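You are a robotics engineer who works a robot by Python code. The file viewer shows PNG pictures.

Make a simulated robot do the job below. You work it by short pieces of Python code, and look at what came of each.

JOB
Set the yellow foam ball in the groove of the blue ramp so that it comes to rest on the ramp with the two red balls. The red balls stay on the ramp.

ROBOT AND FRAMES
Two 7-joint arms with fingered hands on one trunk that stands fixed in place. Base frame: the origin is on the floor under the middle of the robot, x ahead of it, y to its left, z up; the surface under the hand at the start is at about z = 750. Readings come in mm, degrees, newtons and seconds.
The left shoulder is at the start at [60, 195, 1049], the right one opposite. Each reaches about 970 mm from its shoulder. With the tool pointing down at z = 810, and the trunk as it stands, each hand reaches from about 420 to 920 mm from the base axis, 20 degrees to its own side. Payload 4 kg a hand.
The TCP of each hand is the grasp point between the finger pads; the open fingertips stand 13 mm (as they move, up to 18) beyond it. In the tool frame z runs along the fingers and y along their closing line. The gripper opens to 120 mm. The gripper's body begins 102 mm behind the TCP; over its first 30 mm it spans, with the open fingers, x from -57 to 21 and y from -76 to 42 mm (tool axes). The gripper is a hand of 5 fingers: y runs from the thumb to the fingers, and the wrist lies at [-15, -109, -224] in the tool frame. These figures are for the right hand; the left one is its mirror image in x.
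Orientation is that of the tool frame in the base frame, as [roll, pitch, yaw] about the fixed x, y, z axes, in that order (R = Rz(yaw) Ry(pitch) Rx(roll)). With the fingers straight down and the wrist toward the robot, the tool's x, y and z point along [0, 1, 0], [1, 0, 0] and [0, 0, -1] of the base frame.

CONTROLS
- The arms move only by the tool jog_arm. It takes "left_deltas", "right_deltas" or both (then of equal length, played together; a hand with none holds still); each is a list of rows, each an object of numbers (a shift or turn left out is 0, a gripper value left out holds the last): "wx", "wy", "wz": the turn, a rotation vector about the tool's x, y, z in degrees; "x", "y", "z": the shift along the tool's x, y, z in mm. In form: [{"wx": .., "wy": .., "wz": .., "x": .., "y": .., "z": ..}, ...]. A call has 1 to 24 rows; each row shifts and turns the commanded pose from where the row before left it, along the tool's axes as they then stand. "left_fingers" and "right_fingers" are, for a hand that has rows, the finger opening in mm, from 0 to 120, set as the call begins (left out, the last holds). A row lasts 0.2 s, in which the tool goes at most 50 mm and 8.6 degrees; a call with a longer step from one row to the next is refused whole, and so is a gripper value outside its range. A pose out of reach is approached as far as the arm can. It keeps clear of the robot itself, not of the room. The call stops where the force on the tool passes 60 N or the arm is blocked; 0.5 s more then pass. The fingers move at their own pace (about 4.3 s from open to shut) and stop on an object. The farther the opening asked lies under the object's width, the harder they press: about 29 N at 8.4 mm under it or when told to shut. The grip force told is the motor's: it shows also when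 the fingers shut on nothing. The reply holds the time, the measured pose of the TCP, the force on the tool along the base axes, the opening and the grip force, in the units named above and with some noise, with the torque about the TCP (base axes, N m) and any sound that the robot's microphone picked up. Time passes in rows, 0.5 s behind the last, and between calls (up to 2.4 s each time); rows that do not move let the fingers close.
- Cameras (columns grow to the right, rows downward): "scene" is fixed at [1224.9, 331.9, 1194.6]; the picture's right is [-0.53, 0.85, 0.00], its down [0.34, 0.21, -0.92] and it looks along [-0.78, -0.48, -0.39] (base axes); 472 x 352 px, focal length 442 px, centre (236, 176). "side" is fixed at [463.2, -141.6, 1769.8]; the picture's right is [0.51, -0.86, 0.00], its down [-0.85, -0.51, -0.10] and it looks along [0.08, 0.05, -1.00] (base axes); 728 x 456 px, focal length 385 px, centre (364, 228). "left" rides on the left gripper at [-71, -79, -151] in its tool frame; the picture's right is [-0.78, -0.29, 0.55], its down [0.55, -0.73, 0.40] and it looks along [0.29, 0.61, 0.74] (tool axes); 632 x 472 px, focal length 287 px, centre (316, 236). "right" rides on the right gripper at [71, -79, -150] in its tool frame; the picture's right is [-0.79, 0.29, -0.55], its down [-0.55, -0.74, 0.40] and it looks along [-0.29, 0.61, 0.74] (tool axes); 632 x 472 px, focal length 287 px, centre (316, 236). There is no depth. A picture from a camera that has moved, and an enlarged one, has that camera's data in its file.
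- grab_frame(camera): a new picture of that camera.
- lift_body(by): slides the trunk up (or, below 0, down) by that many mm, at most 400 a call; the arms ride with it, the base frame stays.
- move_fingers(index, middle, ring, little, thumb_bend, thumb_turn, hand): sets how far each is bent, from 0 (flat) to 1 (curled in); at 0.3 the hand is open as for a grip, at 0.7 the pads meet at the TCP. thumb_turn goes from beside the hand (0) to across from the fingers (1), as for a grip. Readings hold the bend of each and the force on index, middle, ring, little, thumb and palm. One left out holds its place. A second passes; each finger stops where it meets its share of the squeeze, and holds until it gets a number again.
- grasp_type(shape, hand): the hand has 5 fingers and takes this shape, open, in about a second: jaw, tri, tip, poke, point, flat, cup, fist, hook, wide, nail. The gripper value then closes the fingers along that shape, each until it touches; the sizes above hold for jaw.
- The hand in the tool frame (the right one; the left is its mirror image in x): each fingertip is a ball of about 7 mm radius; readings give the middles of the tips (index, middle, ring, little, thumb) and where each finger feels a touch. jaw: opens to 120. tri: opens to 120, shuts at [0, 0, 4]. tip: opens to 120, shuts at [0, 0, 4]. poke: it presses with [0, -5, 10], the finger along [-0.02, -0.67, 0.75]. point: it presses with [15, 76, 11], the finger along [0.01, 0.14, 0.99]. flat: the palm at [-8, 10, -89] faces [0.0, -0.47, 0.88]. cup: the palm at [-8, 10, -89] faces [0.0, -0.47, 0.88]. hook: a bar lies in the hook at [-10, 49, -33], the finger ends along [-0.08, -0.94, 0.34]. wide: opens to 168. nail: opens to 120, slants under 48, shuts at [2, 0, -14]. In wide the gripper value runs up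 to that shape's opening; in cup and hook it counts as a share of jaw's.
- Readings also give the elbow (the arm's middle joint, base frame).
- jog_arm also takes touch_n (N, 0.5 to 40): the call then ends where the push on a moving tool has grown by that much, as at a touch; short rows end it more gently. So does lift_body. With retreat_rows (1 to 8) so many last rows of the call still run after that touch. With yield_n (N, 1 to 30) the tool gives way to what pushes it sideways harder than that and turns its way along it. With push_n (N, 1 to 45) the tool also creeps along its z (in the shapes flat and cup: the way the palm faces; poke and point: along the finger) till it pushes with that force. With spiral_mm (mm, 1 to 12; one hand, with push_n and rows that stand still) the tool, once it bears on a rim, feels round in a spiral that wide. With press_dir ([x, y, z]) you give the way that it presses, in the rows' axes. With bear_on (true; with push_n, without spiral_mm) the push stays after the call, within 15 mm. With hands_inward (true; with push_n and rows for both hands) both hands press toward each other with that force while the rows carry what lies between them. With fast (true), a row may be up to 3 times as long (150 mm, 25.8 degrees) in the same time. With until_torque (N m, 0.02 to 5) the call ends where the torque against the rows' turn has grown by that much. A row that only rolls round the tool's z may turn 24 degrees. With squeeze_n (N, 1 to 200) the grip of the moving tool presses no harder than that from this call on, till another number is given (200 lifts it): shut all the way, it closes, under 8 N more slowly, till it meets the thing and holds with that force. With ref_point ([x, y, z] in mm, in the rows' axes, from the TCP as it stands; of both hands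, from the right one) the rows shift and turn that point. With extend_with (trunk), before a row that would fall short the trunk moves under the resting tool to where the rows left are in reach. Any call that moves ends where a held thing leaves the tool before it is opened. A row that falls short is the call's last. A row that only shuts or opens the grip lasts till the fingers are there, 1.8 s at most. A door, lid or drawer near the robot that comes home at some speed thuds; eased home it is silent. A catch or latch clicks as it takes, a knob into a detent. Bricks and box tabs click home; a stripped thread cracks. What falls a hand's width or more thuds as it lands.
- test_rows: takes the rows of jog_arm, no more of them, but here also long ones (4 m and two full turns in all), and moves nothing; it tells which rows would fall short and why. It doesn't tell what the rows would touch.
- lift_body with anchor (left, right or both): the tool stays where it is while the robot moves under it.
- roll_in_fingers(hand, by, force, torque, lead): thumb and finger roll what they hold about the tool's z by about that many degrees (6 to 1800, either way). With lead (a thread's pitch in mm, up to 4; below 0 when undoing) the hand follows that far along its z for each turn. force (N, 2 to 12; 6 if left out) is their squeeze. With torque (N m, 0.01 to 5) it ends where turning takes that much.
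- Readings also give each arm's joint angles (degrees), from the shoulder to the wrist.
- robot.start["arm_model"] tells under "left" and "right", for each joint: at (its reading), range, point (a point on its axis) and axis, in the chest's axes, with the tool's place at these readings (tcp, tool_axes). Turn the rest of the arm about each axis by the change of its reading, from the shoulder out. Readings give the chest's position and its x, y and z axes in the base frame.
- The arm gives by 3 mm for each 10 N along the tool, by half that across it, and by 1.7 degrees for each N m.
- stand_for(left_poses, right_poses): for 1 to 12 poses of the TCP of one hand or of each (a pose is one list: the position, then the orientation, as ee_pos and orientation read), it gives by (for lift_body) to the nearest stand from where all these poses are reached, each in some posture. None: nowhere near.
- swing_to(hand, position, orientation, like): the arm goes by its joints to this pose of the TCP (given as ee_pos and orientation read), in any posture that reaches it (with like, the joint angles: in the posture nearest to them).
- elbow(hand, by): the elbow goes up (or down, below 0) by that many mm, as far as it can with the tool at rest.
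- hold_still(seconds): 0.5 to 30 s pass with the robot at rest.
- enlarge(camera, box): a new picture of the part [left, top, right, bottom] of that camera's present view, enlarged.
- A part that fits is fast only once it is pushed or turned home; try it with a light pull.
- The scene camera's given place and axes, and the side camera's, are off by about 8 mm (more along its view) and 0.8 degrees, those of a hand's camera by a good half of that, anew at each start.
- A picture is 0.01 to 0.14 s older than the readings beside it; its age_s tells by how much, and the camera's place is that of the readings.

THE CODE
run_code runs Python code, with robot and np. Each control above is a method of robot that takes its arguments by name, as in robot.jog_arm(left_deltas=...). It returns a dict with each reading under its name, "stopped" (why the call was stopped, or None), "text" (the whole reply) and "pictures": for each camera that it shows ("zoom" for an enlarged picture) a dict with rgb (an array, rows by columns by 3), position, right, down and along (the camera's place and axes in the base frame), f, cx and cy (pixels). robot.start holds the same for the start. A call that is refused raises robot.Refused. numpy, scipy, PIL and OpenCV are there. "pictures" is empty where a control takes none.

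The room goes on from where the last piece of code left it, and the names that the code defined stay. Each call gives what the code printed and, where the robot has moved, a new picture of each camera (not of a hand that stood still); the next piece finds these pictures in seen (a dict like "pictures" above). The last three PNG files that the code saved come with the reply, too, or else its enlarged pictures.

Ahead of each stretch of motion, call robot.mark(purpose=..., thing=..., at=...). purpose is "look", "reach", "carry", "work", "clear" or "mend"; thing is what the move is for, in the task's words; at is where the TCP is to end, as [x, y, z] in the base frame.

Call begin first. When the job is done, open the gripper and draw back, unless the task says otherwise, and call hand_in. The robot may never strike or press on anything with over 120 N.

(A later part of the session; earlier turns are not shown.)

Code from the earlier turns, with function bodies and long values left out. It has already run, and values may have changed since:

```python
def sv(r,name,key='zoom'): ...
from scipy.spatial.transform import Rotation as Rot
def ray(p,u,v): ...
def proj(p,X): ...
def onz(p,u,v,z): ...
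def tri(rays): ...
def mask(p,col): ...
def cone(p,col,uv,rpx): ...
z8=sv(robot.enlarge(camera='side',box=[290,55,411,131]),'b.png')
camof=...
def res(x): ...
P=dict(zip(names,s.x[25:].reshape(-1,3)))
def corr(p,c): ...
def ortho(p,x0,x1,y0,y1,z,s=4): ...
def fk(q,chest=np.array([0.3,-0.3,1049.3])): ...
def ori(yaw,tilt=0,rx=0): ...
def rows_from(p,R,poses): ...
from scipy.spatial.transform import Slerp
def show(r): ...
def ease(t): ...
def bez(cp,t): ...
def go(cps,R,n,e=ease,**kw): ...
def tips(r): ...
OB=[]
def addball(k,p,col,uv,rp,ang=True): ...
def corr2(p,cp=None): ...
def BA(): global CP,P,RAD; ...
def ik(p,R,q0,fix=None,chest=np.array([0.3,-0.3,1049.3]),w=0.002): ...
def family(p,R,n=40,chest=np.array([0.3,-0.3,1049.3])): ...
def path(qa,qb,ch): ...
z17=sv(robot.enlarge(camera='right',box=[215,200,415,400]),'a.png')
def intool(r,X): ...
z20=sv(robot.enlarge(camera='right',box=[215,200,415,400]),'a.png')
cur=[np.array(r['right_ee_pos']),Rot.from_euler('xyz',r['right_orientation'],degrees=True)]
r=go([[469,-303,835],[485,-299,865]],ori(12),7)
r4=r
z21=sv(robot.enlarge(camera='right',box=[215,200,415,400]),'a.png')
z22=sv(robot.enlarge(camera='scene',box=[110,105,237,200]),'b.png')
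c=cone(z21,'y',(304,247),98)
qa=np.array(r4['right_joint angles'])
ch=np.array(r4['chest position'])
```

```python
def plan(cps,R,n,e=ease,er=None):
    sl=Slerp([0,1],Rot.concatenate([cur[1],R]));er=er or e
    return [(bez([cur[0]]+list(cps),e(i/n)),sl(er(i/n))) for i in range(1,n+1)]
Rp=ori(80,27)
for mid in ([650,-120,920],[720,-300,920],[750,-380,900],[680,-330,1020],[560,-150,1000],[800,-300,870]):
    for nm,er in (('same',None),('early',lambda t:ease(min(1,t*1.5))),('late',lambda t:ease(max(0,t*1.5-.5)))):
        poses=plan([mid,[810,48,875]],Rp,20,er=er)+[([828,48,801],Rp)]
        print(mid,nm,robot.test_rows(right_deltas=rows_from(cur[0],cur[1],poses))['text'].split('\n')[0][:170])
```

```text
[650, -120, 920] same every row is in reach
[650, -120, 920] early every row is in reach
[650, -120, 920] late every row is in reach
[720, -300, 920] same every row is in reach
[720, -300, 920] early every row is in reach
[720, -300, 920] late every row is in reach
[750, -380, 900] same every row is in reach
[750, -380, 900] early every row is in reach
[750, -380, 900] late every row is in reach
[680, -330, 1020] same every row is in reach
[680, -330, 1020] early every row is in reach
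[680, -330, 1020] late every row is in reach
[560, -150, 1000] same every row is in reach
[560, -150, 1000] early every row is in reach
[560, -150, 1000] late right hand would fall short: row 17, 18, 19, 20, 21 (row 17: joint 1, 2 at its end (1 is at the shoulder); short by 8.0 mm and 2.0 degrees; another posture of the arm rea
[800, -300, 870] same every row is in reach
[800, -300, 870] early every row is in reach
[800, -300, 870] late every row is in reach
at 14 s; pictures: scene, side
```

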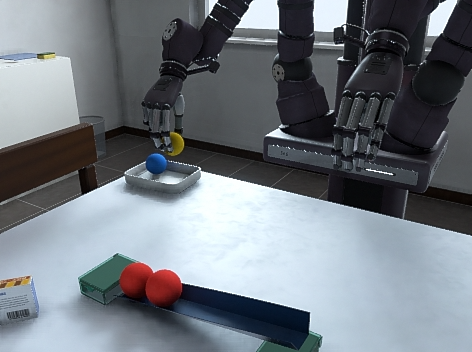

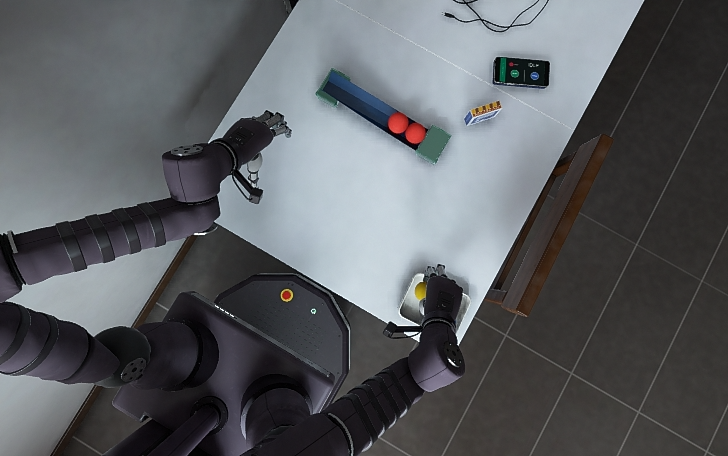

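```python
poses=plan([[670,-210,930],[815,48,865]],Rp,20,er=lambda t:ease(min(1,t*1.2)))
t=robot.test_rows(right_deltas=rows_from(cur[0],cur[1],poses+[([828,48,801],Rp)]))['text'];print(t)
assert t.startswith('every row')
robot.mark(purpose='carry',thing='yellow foam ball',at=[815,48,865])
r=robot.jog_arm(right_deltas=rows_from(cur[0],cur[1],poses));cur=list(poses[-1]);show(r);r5=r
z23=sv(robot.enlarge(camera='right',box=[130,190,500,472]),'a.png')
z24=sv(robot.enlarge(camera='scene',box=[90,170,334,352]),'b.png')
z25=sv(robot.enlarge(camera='left',box=[270,10,550,220]),'c.png')
```

```text
every row is in reach
right fingertips at the last pose, as now bent (base frame): [[828.0, 73.0, 794.0], [843.0, 70.0, 802.0], [819.0, 34.0, 870.0], [827.0, 32.0, 882.0], [827.0, 19.0, 795.0]]
stopped None
time_s 22.4
right_ee_pos [816.9, 47.7, 863.8]
right_orientation [175.2, 26.4, 168.8]
right_force [0.0, -0.7, -0.7]
right_gripper_width 35.5
right_grip_force 0.5
right_bend [0.58, 0.58, 0.96, 0.97, 0.57, 1.0]
right_finger forces [0.2, 0.1, 0.0, 0.0, 0.1, 0.1]
right_fingertips [[9.7, 23.7, 5.1], [-8.9, 24.0, 5.3], [-24.3, -10.3, -66.8], [-36.5, -9.2, -74.3], [0.0, -29.5, 4.6]]
right_joint angles [-13.0, 59.0, -8.4, 62.2, -139.5, -33.3, 67.0]
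right_elbow [372.5, -181.4, 1150.1]
chest position [1.6, -0.2, 984.1]
['time_s: 22.4', "right joints allow a turn about the tool's z of: [110.0, -20.0]"]
a.png {'position': array([674.6, -18.5, 961.8]), 'right': array([0.4884, 0.1505, 0.8595]), 'down': array([ 0.5463, -0.8208, -0.1667]), 'along': array([ 0.6805,  0.551 , -0.4831]), 'f': 480.0, 'cx': 317.7, 'cy': 77.0, 'age_s': 0.048, 'rgb': (472, 632, 3)}
b.png {'position': array([1224.9,  331.9, 1194.6]), 'right': array([-0.5253,  0.8509,  0.    ]), 'down': array([ 0.3352,  0.2069, -0.9191]), 'along': array([-0.7821, -0.4828, -0.3939]), 'f': 854.5, 'cx': 282.4, 'cy': 11.6, 'age_s': 0.02, 'rgb': (352, 472, 3)}
c.png {'position': array([ 483.2,   83. , 1102.8]), 'right': array([-0.2926, -0.7843, -0.547 ]), 'down': array([-0.7348,  0.5505, -0.3963]), 'along': array([ 0.6119,  0.286 , -0.7374]), 'f': 644.6, 'cx': 104.7, 'cy': 508.0, 'age_s': 0.036, 'rgb': (472, 632, 3)}
at 22 s; pictures: scene, right, side, a.png, b.png, c.png
```

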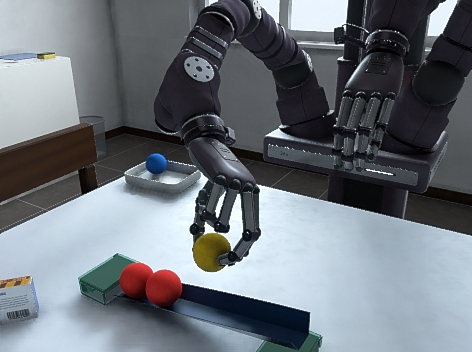

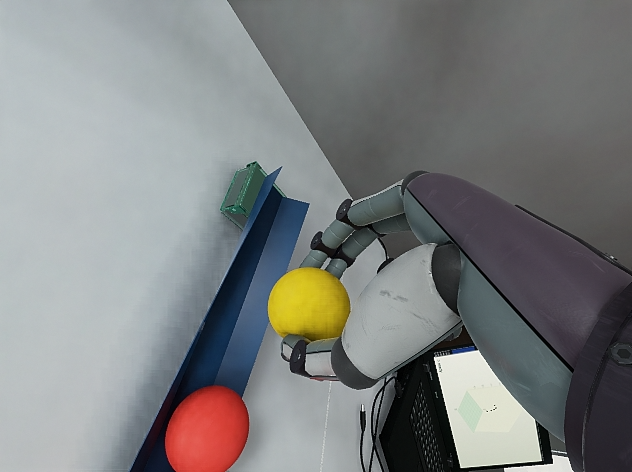

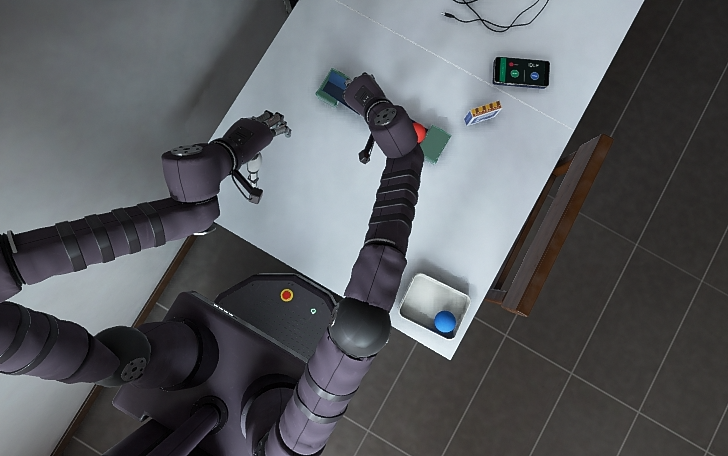

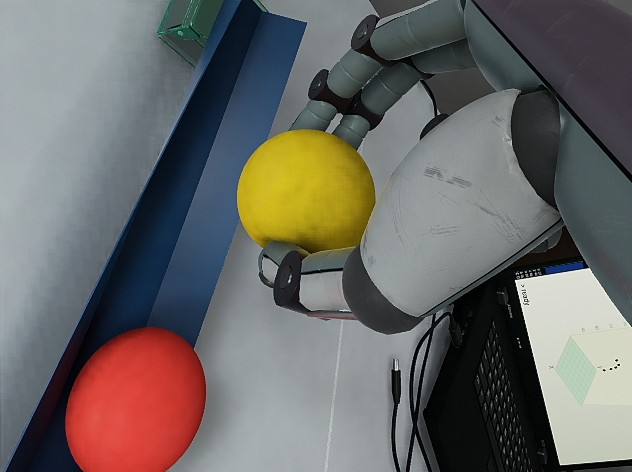

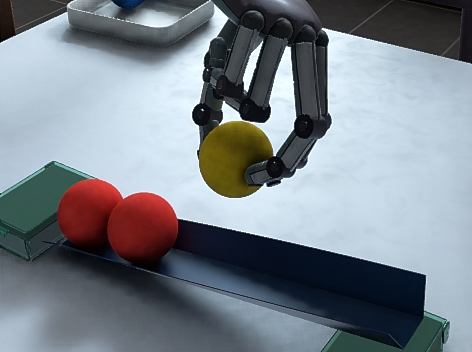

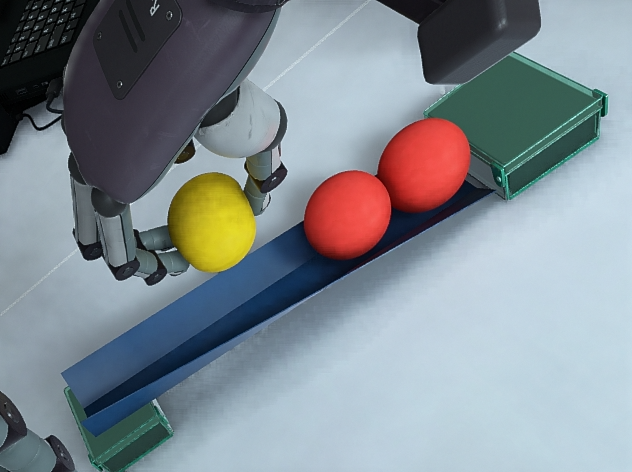

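```python
camof.update({id(z23):'right',id(z24):'scene',id(z25):'left',id(z21):'right',id(z22):'scene'})
OB[:]=[o for o in OB if isinstance(o[0],str)]
addball('Y',z17,'y',(304,247),98)
addball('H0',z21,'y',(302,255),98);addball('H0',z22,'y',(245,145),55)
for a in [('H',z23,'y',(306,197),70),('H',z24,'y',(236,158),39),('H',z25,'y',(212,222),48),('R2',z23,'r',(136,405),82),('R2',z25,'r',(347,214),46),('R1',z25,'r',(424,165),48),('R2',z24,'r',(143,228),36),('R1',z24,'r',(88,212),34)]:
    c=addball(*a);print(a[0],c[3].round(1),(c[0]+c[1]*26.5/np.sin(c[2])).round(1))
for k,p,u,v in [('FT',z23,307,22),('FB',z23,262,12),('FT',z25,61,374),('FB',z25,82,406),('NT',z25,83,423),('NB',z25,96,437)]:
    OB.append((k,p,ray(p,u,v),None,1.5))
f=seen['right'];camof[id(f)]='right';OB.append(('NT',f,ray(f,281.5,166),None,2))
BA();print('held in tool',intool(r5,P['H']).round(1),intool(r4,P['H0']).round(1))
def line(segs,ys):
    out=[]
    for y in ys:
        A=[];b=[]
        for p,a1,a2 in segs:
            q=corr2(p);n=np.cross(ray(q,*a1),ray(q,*a2));n/=np.linalg.norm(n)
            A.append([n[0],n[2]]);b.append(n@q['position']-n[1]*y)
        x=np.linalg.lstsq(np.array(A),np.array(b),rcond=None)[0];out.append([x[0],y,x[1],np.abs(np.array(A)@x-b).max()])
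    return np.round(out,1)
ys=[-32,45,180]
print('NT',line([(z23,(130,222),(2,470)),(z24,(425,276),(179,219)),(z25,(83,423),(494,194)),(z8,(184,205),(560,455))],ys))
print('FT',line([(z23,(307,22),(194,346)),(z24,(387,336),(43,242)),(z25,(61,374),(303,221)),(z8,(251,96),(640,329))],ys))
print('FB',line([(z23,(262,12),(146,326)),(z25,(82,406),(310,251)),(z8,(231,153),(600,370))],ys))
```

```text
H [305.9 195.8] [827.   46.8 858.3]
H [236.1 158.9] [798.   29.3 855.7]
H [212.  223.9] [820.6  49.8 854.1]
R2 [138.6 401.2] [843.2 -30.1 783.6]
R2 [347.1 216.4] [834.5 -25.6 781.2]
R1 [422.9 167. ] [835.8 -78.6 774.2]
R2 [142.8 227.5] [817.9 -47.1 778. ]
R1 [ 91.7 212.9] [822.  -97.2 774.9]
[[  5.35  10.98 -16.01   0.13  -0.27   0.43]
 [  0.34   0.31  -2.68   0.14   0.12   0.74]
 [  0.86  -3.15  -1.99   0.18   0.15  -0.13]
 [ -2.88  -3.18  -4.12  -0.16  -0.04   0.06]] 26.783163128407068 19.620711504056903
Y [ 471.7 -300.3  775.3]
B [ 446.3 -390.2  775. ]
R1 [839.1 -84.4 775.9]
R2 [838.5 -31.2 782.1]
NT [805.9 186.6 808.3]
NB [814.3 190.2 780.5]
FB [847.3 190.4 780.7]
FT [864.7 187.4 806.2]
box1 [ 882.1 -170.   773.2]
H0 [ 485.7 -298.3  856.1]
H [820.   45.6 858.9]
held in tool [-0.9 -1.9  5.8] [-0.8  0.3  7.4]
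NT [[802.8 -32.  768.8   0.7]
 [804.3  45.  782.6   1.1]
 [806.9 180.  807.    2.1]]
FT [[870.7 -32.  771.7   0.5]
 [868.8  45.  783.4   0.3]
 [865.5 180.  803.9   0.4]]
FB [[847.9 -32.  763.8   2.6]
 [847.3  45.  770.5   2.2]
 [846.3 180.  782.2   1.3]]
at 22 s; pictures: none, as the robot has not moved
```

```python
d=np.array([16,-1.5,-68.5])
robot.mark(purpose='carry',thing='yellow foam ball',at=[float(v) for v in np.array(r5['right_ee_pos'])+d])
tg=cur[0]+d
r=go([tg+[0,0,40],tg],Rp,10);show(r);r6=r
z26=sv(robot.enlarge(camera='right',box=[130,190,500,472]),'a.png')
z27=sv(robot.enlarge(camera='scene',box=[110,220,286,352]),'b.png')
z28=sv(robot.enlarge(camera='left',box=[310,50,500,192]),'c.png')
```

```text
stopped None
time_s 24.9
right_ee_pos [832.9, 46.2, 796.4]
right_orientation [175.1, 26.4, 168.8]
right_force [0.2, -0.5, 0.3]
right_gripper_width 35.5
right_grip_force 0.8
right_bend [0.58, 0.58, 0.96, 0.97, 0.57, 1.0]
right_finger forces [0.0, 0.1, 0.0, 0.0, 0.1, 0.0]
right_fingertips [[9.7, 23.7, 5.1], [-8.9, 24.0, 5.3], [-24.3, -10.3, -66.8], [-36.5, -9.2, -74.3], [0.0, -29.5, 4.6]]
right_joint angles [-9.9, 67.0, -6.9, 58.0, -135.8, -30.8, 60.9]
right_elbow [395.7, -176.5, 1100.9]
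chest position [1.6, -0.2, 984.1]
['time_s: 24.9', "right joints allow a turn about the tool's z of: [110.0, -20.0]"]
a.png {'position': array([690.4, -19.1, 893.7]), 'right': array([0.4867, 0.1504, 0.8605]), 'down': array([ 0.5457, -0.8215, -0.1651]), 'along': array([ 0.6821,  0.55  , -0.4819]), 'f': 480.0, 'cx': 317.7, 'cy': 77.0, 'age_s': 0.05, 'rgb': (472, 632, 3)}
b.png {'position': array([1224.9,  331.9, 1194.6]), 'right': array([-0.5253,  0.8509,  0.    ]), 'down': array([ 0.3352,  0.2069, -0.9191]), 'along': array([-0.7821, -0.4828, -0.3939]), 'f': 1178.1, 'cx': 337.3, 'cy': -117.3, 'age_s': 0.022, 'rgb': (352, 472, 3)}
c.png {'position': array([ 483.2,   83. , 1102.8]), 'right': array([-0.2927, -0.7843, -0.547 ]), 'down': array([-0.7348,  0.5506, -0.3963]), 'along': array([ 0.612 ,  0.2859, -0.7374]), 'f': 953.3, 'cx': 20.2, 'cy': 618.3, 'age_s': 0.037, 'rgb': (472, 632, 3)}
at 25 s; pictures: scene, right, side, a.png, b.png, c.png
```

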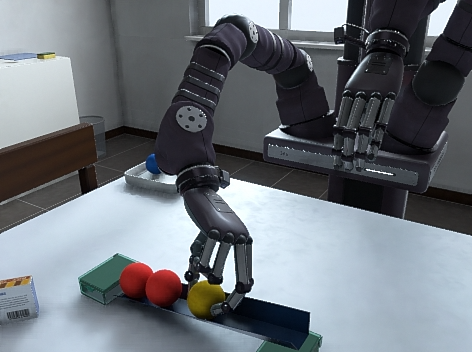

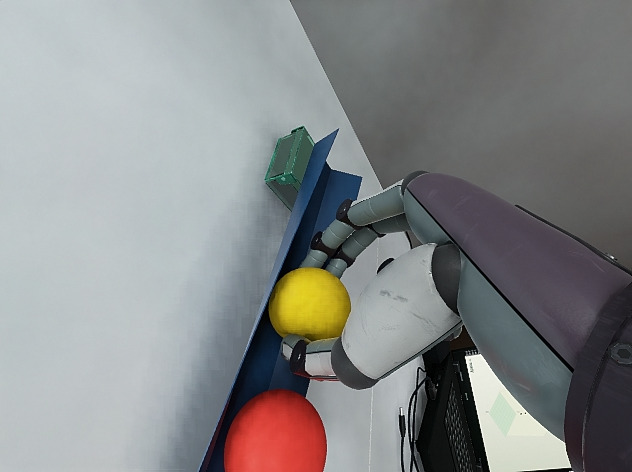

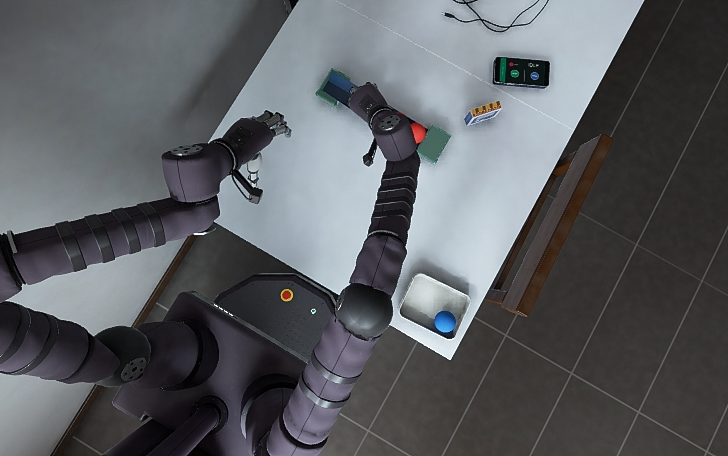

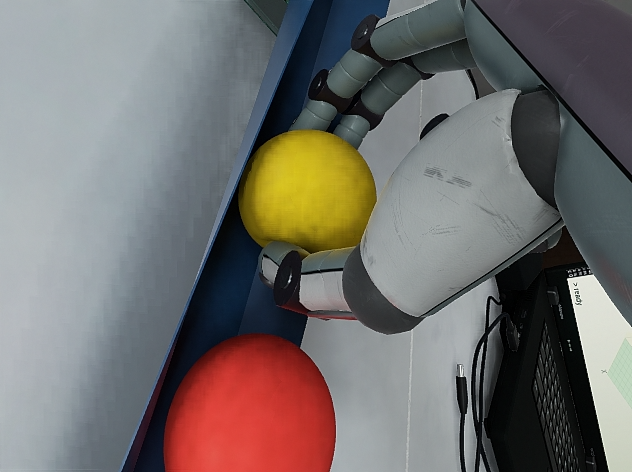

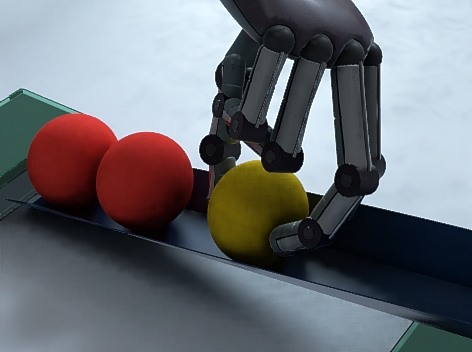

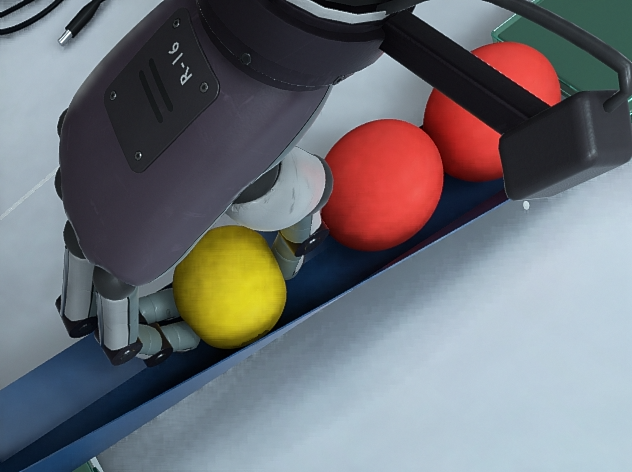

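```python
camof.update({id(z26):'right',id(z27):'scene',id(z28):'left'})
def loc(lst):
    cs=[cone(corr2(p),col,uv,rp) for p,col,uv,rp in lst];X,e=tri([(c[0],c[1]) for c in cs]);print(X.round(1),np.round(e,1),[c[3].round(1) for c in cs]);return X
H=loc([(z26,'y',(307,197),70),(z27,'y',(258,212),53),(z28,'y',(230,287),59)])
R2=loc([(z26,'r',(250,425),90),(z27,'r',(144,181),50),(z28,'r',(380,185),64)])
print('height over the line of the red balls',H[2]-R2[2]-0.116*(H[1]-R2[1]),'thumb to red',np.linalg.norm(tips(r6)[4]-R2)-26.7-7.5)
```

```text
[835.8  44.5 790.6] [1.  0.4 1. ] [array([306.7, 195.4]), array([257.7, 211.3]), array([231.3, 288.9])]
[838.9 -31.  782.9] [0.8 0.2 0.8] [array([251.7, 428.5]), array([144.9, 180.1]), array([378.6, 186.7])]
height over the line of the red balls -0.9834613951497175 thumb to red 15.185525095059472
at 25 s; pictures: none, as the robot has not moved
```

```python
robot.mark(purpose='clear',thing='yellow foam ball',at=[833,46,796])
r=robot.jog_arm(right_deltas=[{}],right_fingers=60);show(r);r7=r
z29=sv(robot.enlarge(camera='right',box=[130,190,500,472]),'a.png')
z30=sv(robot.enlarge(camera='scene',box=[110,220,286,352]),'b.png')
z31=sv(robot.enlarge(camera='left',box=[310,50,500,192]),'c.png')
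```

```text
stopped None
time_s 26.0
right_ee_pos [833.3, 46.0, 796.2]
right_orientation [175.2, 26.4, 168.8]
right_force [0.0, -0.1, 0.4]
right_gripper_width 58.5
right_grip_force 0.0
right_bend [0.5, 0.5, 0.95, 0.96, 0.51, 1.0]
right_finger forces [0.0, 0.0, 0.0, 0.0, 0.0, 0.1]
right_fingertips [[9.4, 37.4, 4.1], [-9.3, 36.8, 5.2], [-24.1, -10.1, -65.7], [-36.6, -10.3, -72.8], [-0.3, -37.9, 4.2]]
right_joint angles [-9.9, 67.0, -7.0, 57.9, -135.8, -30.9, 60.9]
right_elbow [395.7, -176.5, 1100.9]
chest position [1.7, -0.2, 984.1]
['time_s: 26.0', "right joints allow a turn about the tool's z of: [110.0, -20.0]"]
a.png {'position': array([690.7, -19.2, 893.5]), 'right': array([0.4869, 0.1504, 0.8604]), 'down': array([ 0.5455, -0.8216, -0.1651]), 'along': array([ 0.6821,  0.5498, -0.4821]), 'f': 480.0, 'cx': 317.7, 'cy': 77.0, 'age_s': 0.05, 'rgb': (472, 632, 3)}
b.png {'position': array([1224.9,  331.9, 1194.6]), 'right': array([-0.5253,  0.8509,  0.    ]), 'down': array([ 0.3352,  0.2069, -0.9191]), 'along': array([-0.7821, -0.4828, -0.3939]), 'f': 1178.1, 'cx': 337.3, 'cy': -117.3, 'age_s': 0.022, 'rgb': (352, 472, 3)}
c.png {'position': array([ 483.3,   82.9, 1102.8]), 'right': array([-0.2928, -0.7843, -0.547 ]), 'down': array([-0.7348,  0.5506, -0.3962]), 'along': array([ 0.6119,  0.2859, -0.7375]), 'f': 953.3, 'cx': 20.2, 'cy': 618.3, 'age_s': 0.038, 'rgb': (472, 632, 3)}
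at 26 s; pictures: scene, right, side, a.png, b.png, c.png
```

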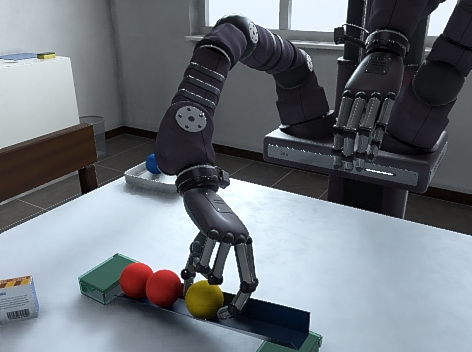

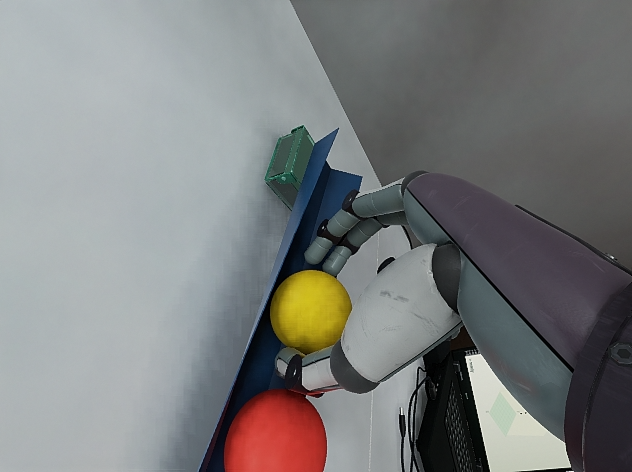

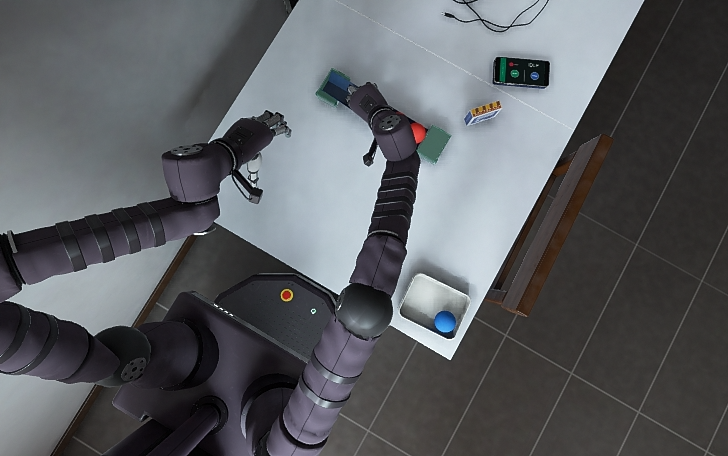

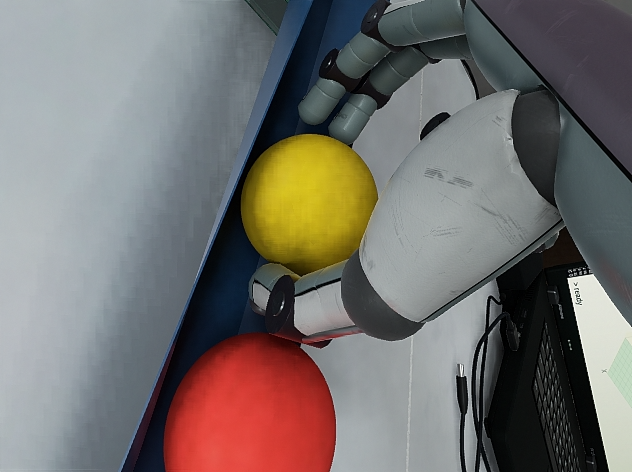

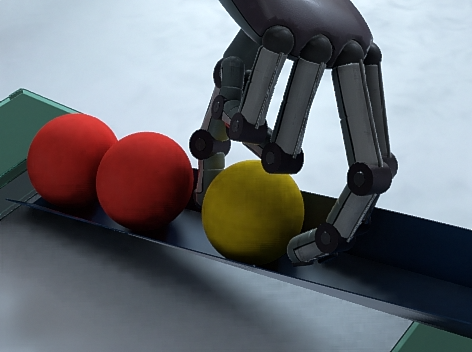

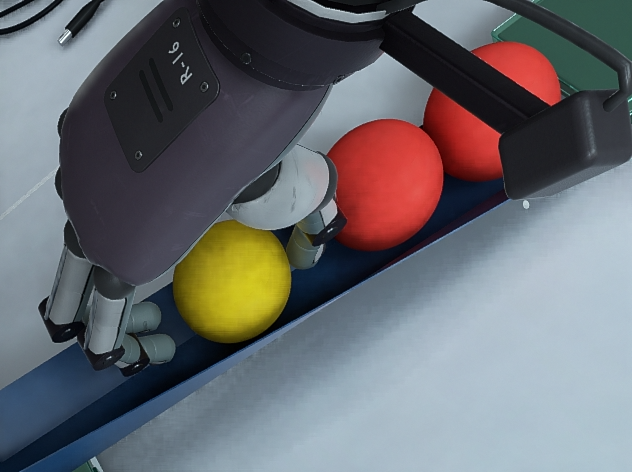

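```python
robot.mark(purpose='clear',thing='yellow foam ball',at=[740,-30,930])
zs=np.cumsum([3,4,4,4,4,4,4,4,5,7,10,12])
poses=[(cur[0]+[-0.15*z,0,z],Rp) for z in zs]
r=robot.jog_arm(right_deltas=rows_from(cur[0],cur[1],poses));cur=list(poses[-1]);show(r)
assert r['stopped'] is None
r=go([cur[0]+[-10,0,45],[740,-30,930]],ori(65,18),9,right_fingers=120);show(r)
z32=sv(robot.enlarge(camera='scene',box=[60,230,340,352]),'a.png')
z33=sv(robot.enlarge(camera='side',box=[300,55,470,175]),'b.png')
z34=sv(robot.enlarge(camera='left',box=[270,10,550,220]),'c.png')
```

```text
stopped None
time_s 28.9
right_ee_pos [824.0, 47.8, 859.4]
right_orientation [175.2, 26.4, 168.8]
right_force [-0.2, 0.0, 1.0]
right_gripper_width 58.6
right_grip_force 0.1
right_bend [0.5, 0.5, 0.95, 0.96, 0.51, 1.0]
right_finger forces [0.1, 0.0, 0.0, 0.0, 0.0, 0.0]
right_fingertips [[9.4, 37.4, 4.1], [-9.3, 36.8, 5.2], [-24.1, -10.1, -65.7], [-36.6, -10.3, -72.8], [-0.3, -37.9, 4.2]]
right_joint angles [-13.1, 60.8, -9.7, 60.0, -138.1, -34.2, 66.4]
right_elbow [379.3, -176.8, 1137.9]
chest position [1.8, 1.1, 985.1]
['time_s: 28.9', "right joints allow a turn about the tool's z of: [110.0, -20.0]"]
stopped None
time_s 31.1
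right_ee_pos [743.8, -28.3, 929.6]
right_orientation [172.0, 16.1, 153.9]
right_force [-0.1, -0.3, 1.2]
right_gripper_width 112.7
right_grip_force 0.1
right_bend [0.3, 0.3, 0.95, 0.96, 0.34, 0.97]
right_finger forces [0.0, 0.0, 0.0, 0.0, 0.0, 0.0]
right_fingertips [[9.2, 66.7, 4.5], [-9.0, 66.3, 3.6], [-24.1, -10.1, -65.7], [-36.6, -10.3, -72.8], [-0.4, -65.7, 0.5]]
right_joint angles [-13.1, 38.7, -11.2, 85.4, -137.8, -30.5, 78.0]
right_elbow [304.1, -237.0, 1237.3]
chest position [2.5, 0.5, 983.1]
['time_s: 31.1', "right joints allow a turn about the tool's z of: [180.0, -60.0]"]
a.png {'position': array([1224.9,  331.9, 1194.6]), 'right': array([-0.5253,  0.8509,  0.    ]), 'down': array([ 0.3352,  0.2069, -0.9191]), 'along': array([-0.7821, -0.4828, -0.3939]), 'f': 744.7, 'cx': 296.7, 'cy': 55.3, 'age_s': 0.036, 'rgb': (352, 472, 3)}
b.png {'position': array([ 463.2, -141.6, 1769.8]), 'right': array([ 0.512, -0.859,  0.   ]), 'down': array([-0.8549, -0.5095, -0.0981]), 'along': array([ 0.0843,  0.0502, -0.9952]), 'f': 1463.4, 'cx': 284.2, 'cy': 657.4, 'age_s': 0.044, 'rgb': (456, 728, 3)}
c.png {'position': array([ 483.2,   82.7, 1102.8]), 'right': array([-0.2928, -0.7841, -0.5472]), 'down': array([-0.7348,  0.5507, -0.3961]), 'along': array([ 0.6119,  0.2861, -0.7374]), 'f': 644.6, 'cx': 104.7, 'cy': 508.0, 'age_s': 0.018, 'rgb': (472, 632, 3)}
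at 32 s; pictures: scene, right, side, a.png, b.png, c.png
```

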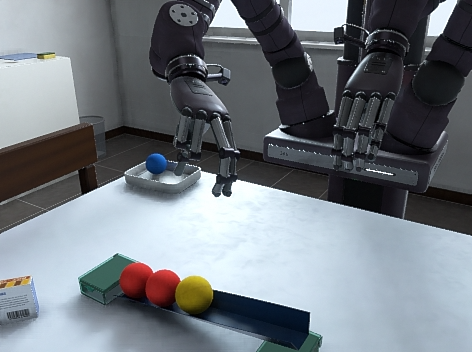

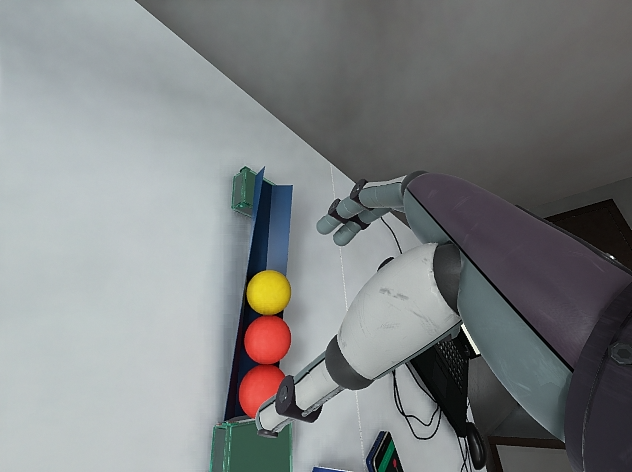

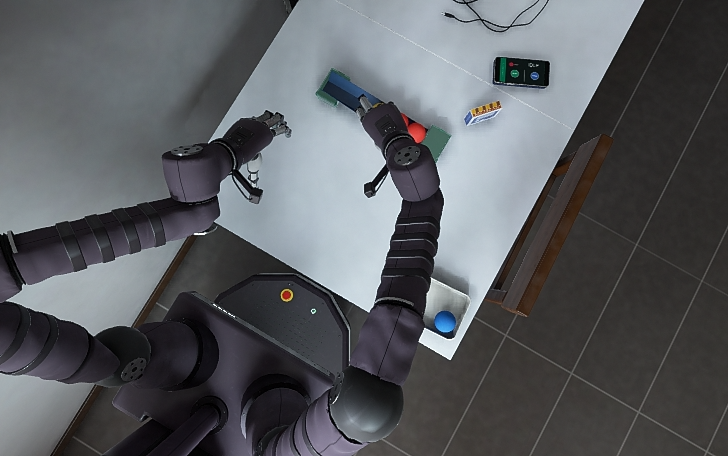

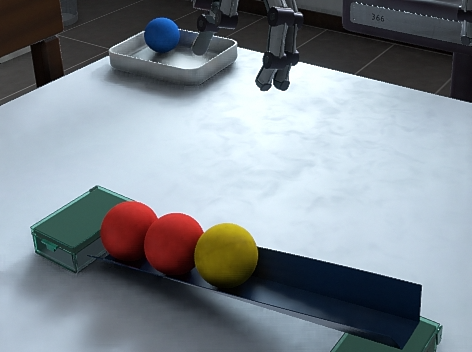

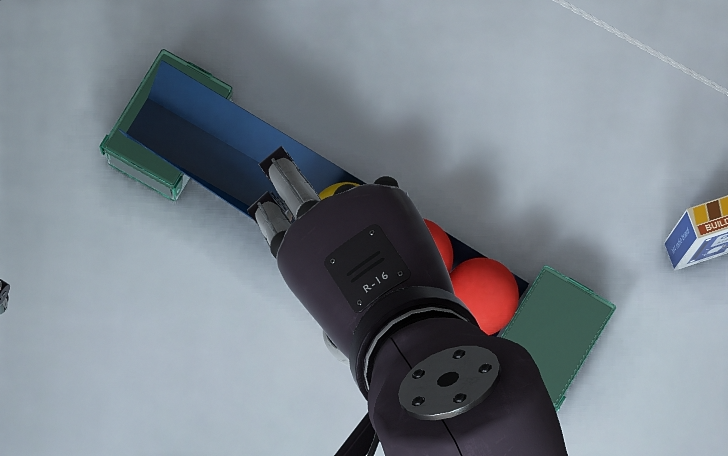

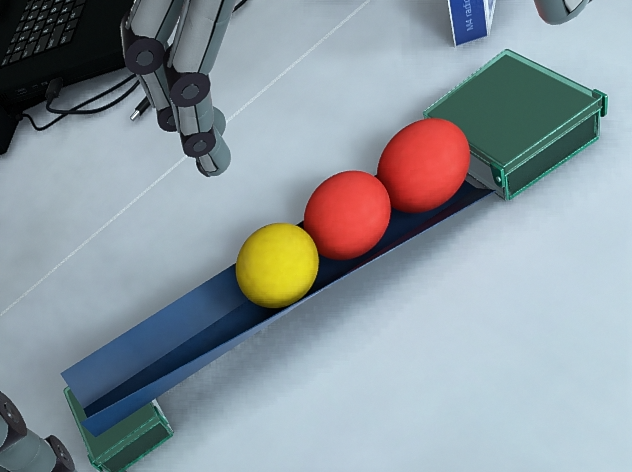

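```python
r=robot.hold_still(seconds=2);print(r['right_gripper_width'],r['stopped'])
z35=sv(robot.enlarge(camera='scene',box=[60,230,340,352]),'a.png')
z36=sv(robot.enlarge(camera='left',box=[270,10,550,220]),'c.png')
camof.update({id(z32):'scene',id(z35):'scene',id(z34):'left',id(z36):'left'})
Ya=loc([(z32,'y',(226,255),33),(z34,'y',(277,265),43)]);Yb=loc([(z35,'y',(226,255),33),(z36,'y',(277,265),43)])
Rb=loc([(z35,'r',(175,244),31),(z36,'r',(347,215),45)]);Ra=loc([(z35,'r',(128,230),30),(z36,'r',(424,165),48)])
print('moved',np.linalg.norm(Ya-Yb),'yellow to red',np.linalg.norm(Yb-Rb))
```

```text
112.7 None
a.png {'position': array([1224.9,  331.9, 1194.6]), 'right': array([-0.5253,  0.8509,  0.    ]), 'down': array([ 0.3352,  0.2069, -0.9191]), 'along': array([-0.7821, -0.4828, -0.3939]), 'f': 744.7, 'cx': 296.7, 'cy': 55.3, 'age_s': 0.036, 'rgb': (352, 472, 3)}
c.png {'position': array([ 483.3,   82.7, 1102.8]), 'right': array([-0.2928, -0.7841, -0.5471]), 'down': array([-0.7348,  0.5507, -0.3961]), 'along': array([ 0.6119,  0.2861, -0.7374]), 'f': 644.6, 'cx': 104.7, 'cy': 508.0, 'age_s': 0.021, 'rgb': (472, 632, 3)}
[834.1  21.7 788. ] [0.1 0.1] [array([226.1, 255.1]), array([277.2, 266.6])]
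[834.2  21.7 788.1] [0.1 0.1] [array([226.1, 255.1]), array([277.2, 266.5])]
[838.9 -31.6 782.1] [0.3 0.3] [array([174.3, 243.4]), array([346.7, 216.5])]
[839.4 -84.4 775.9] [0.1 0.1] [array([130.3, 230.8]), array([422.5, 167.2])]
moved 0.12063834691338363 yellow to red 53.85928829984892
at 37 s; pictures: scene, side, a.png, c.png
```

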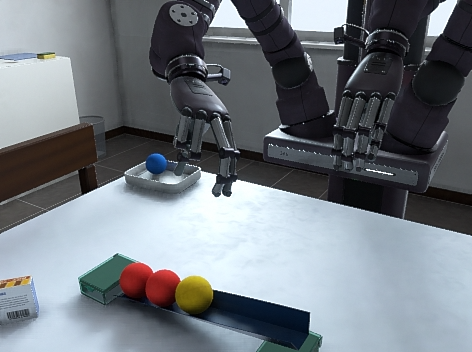

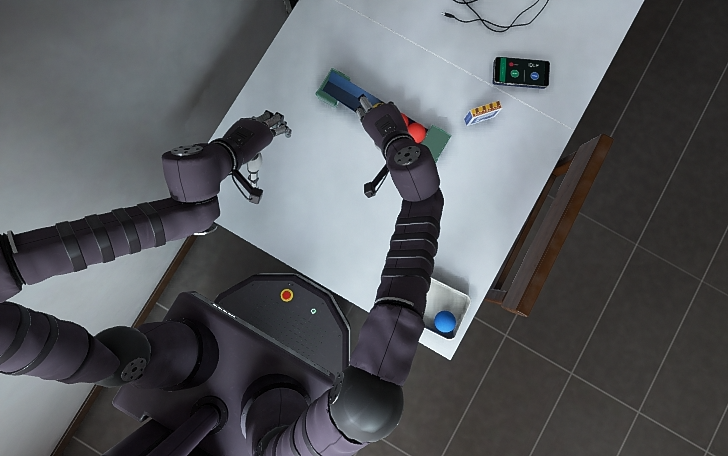

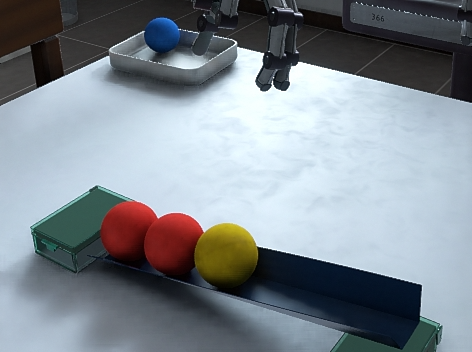

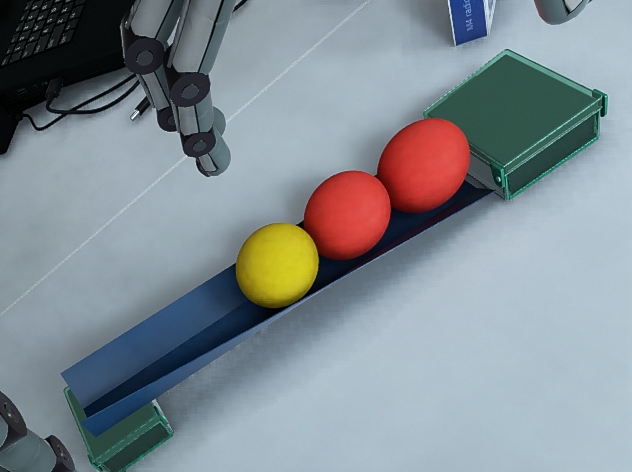

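Request:
hand_in()

```text
Handed in.
```

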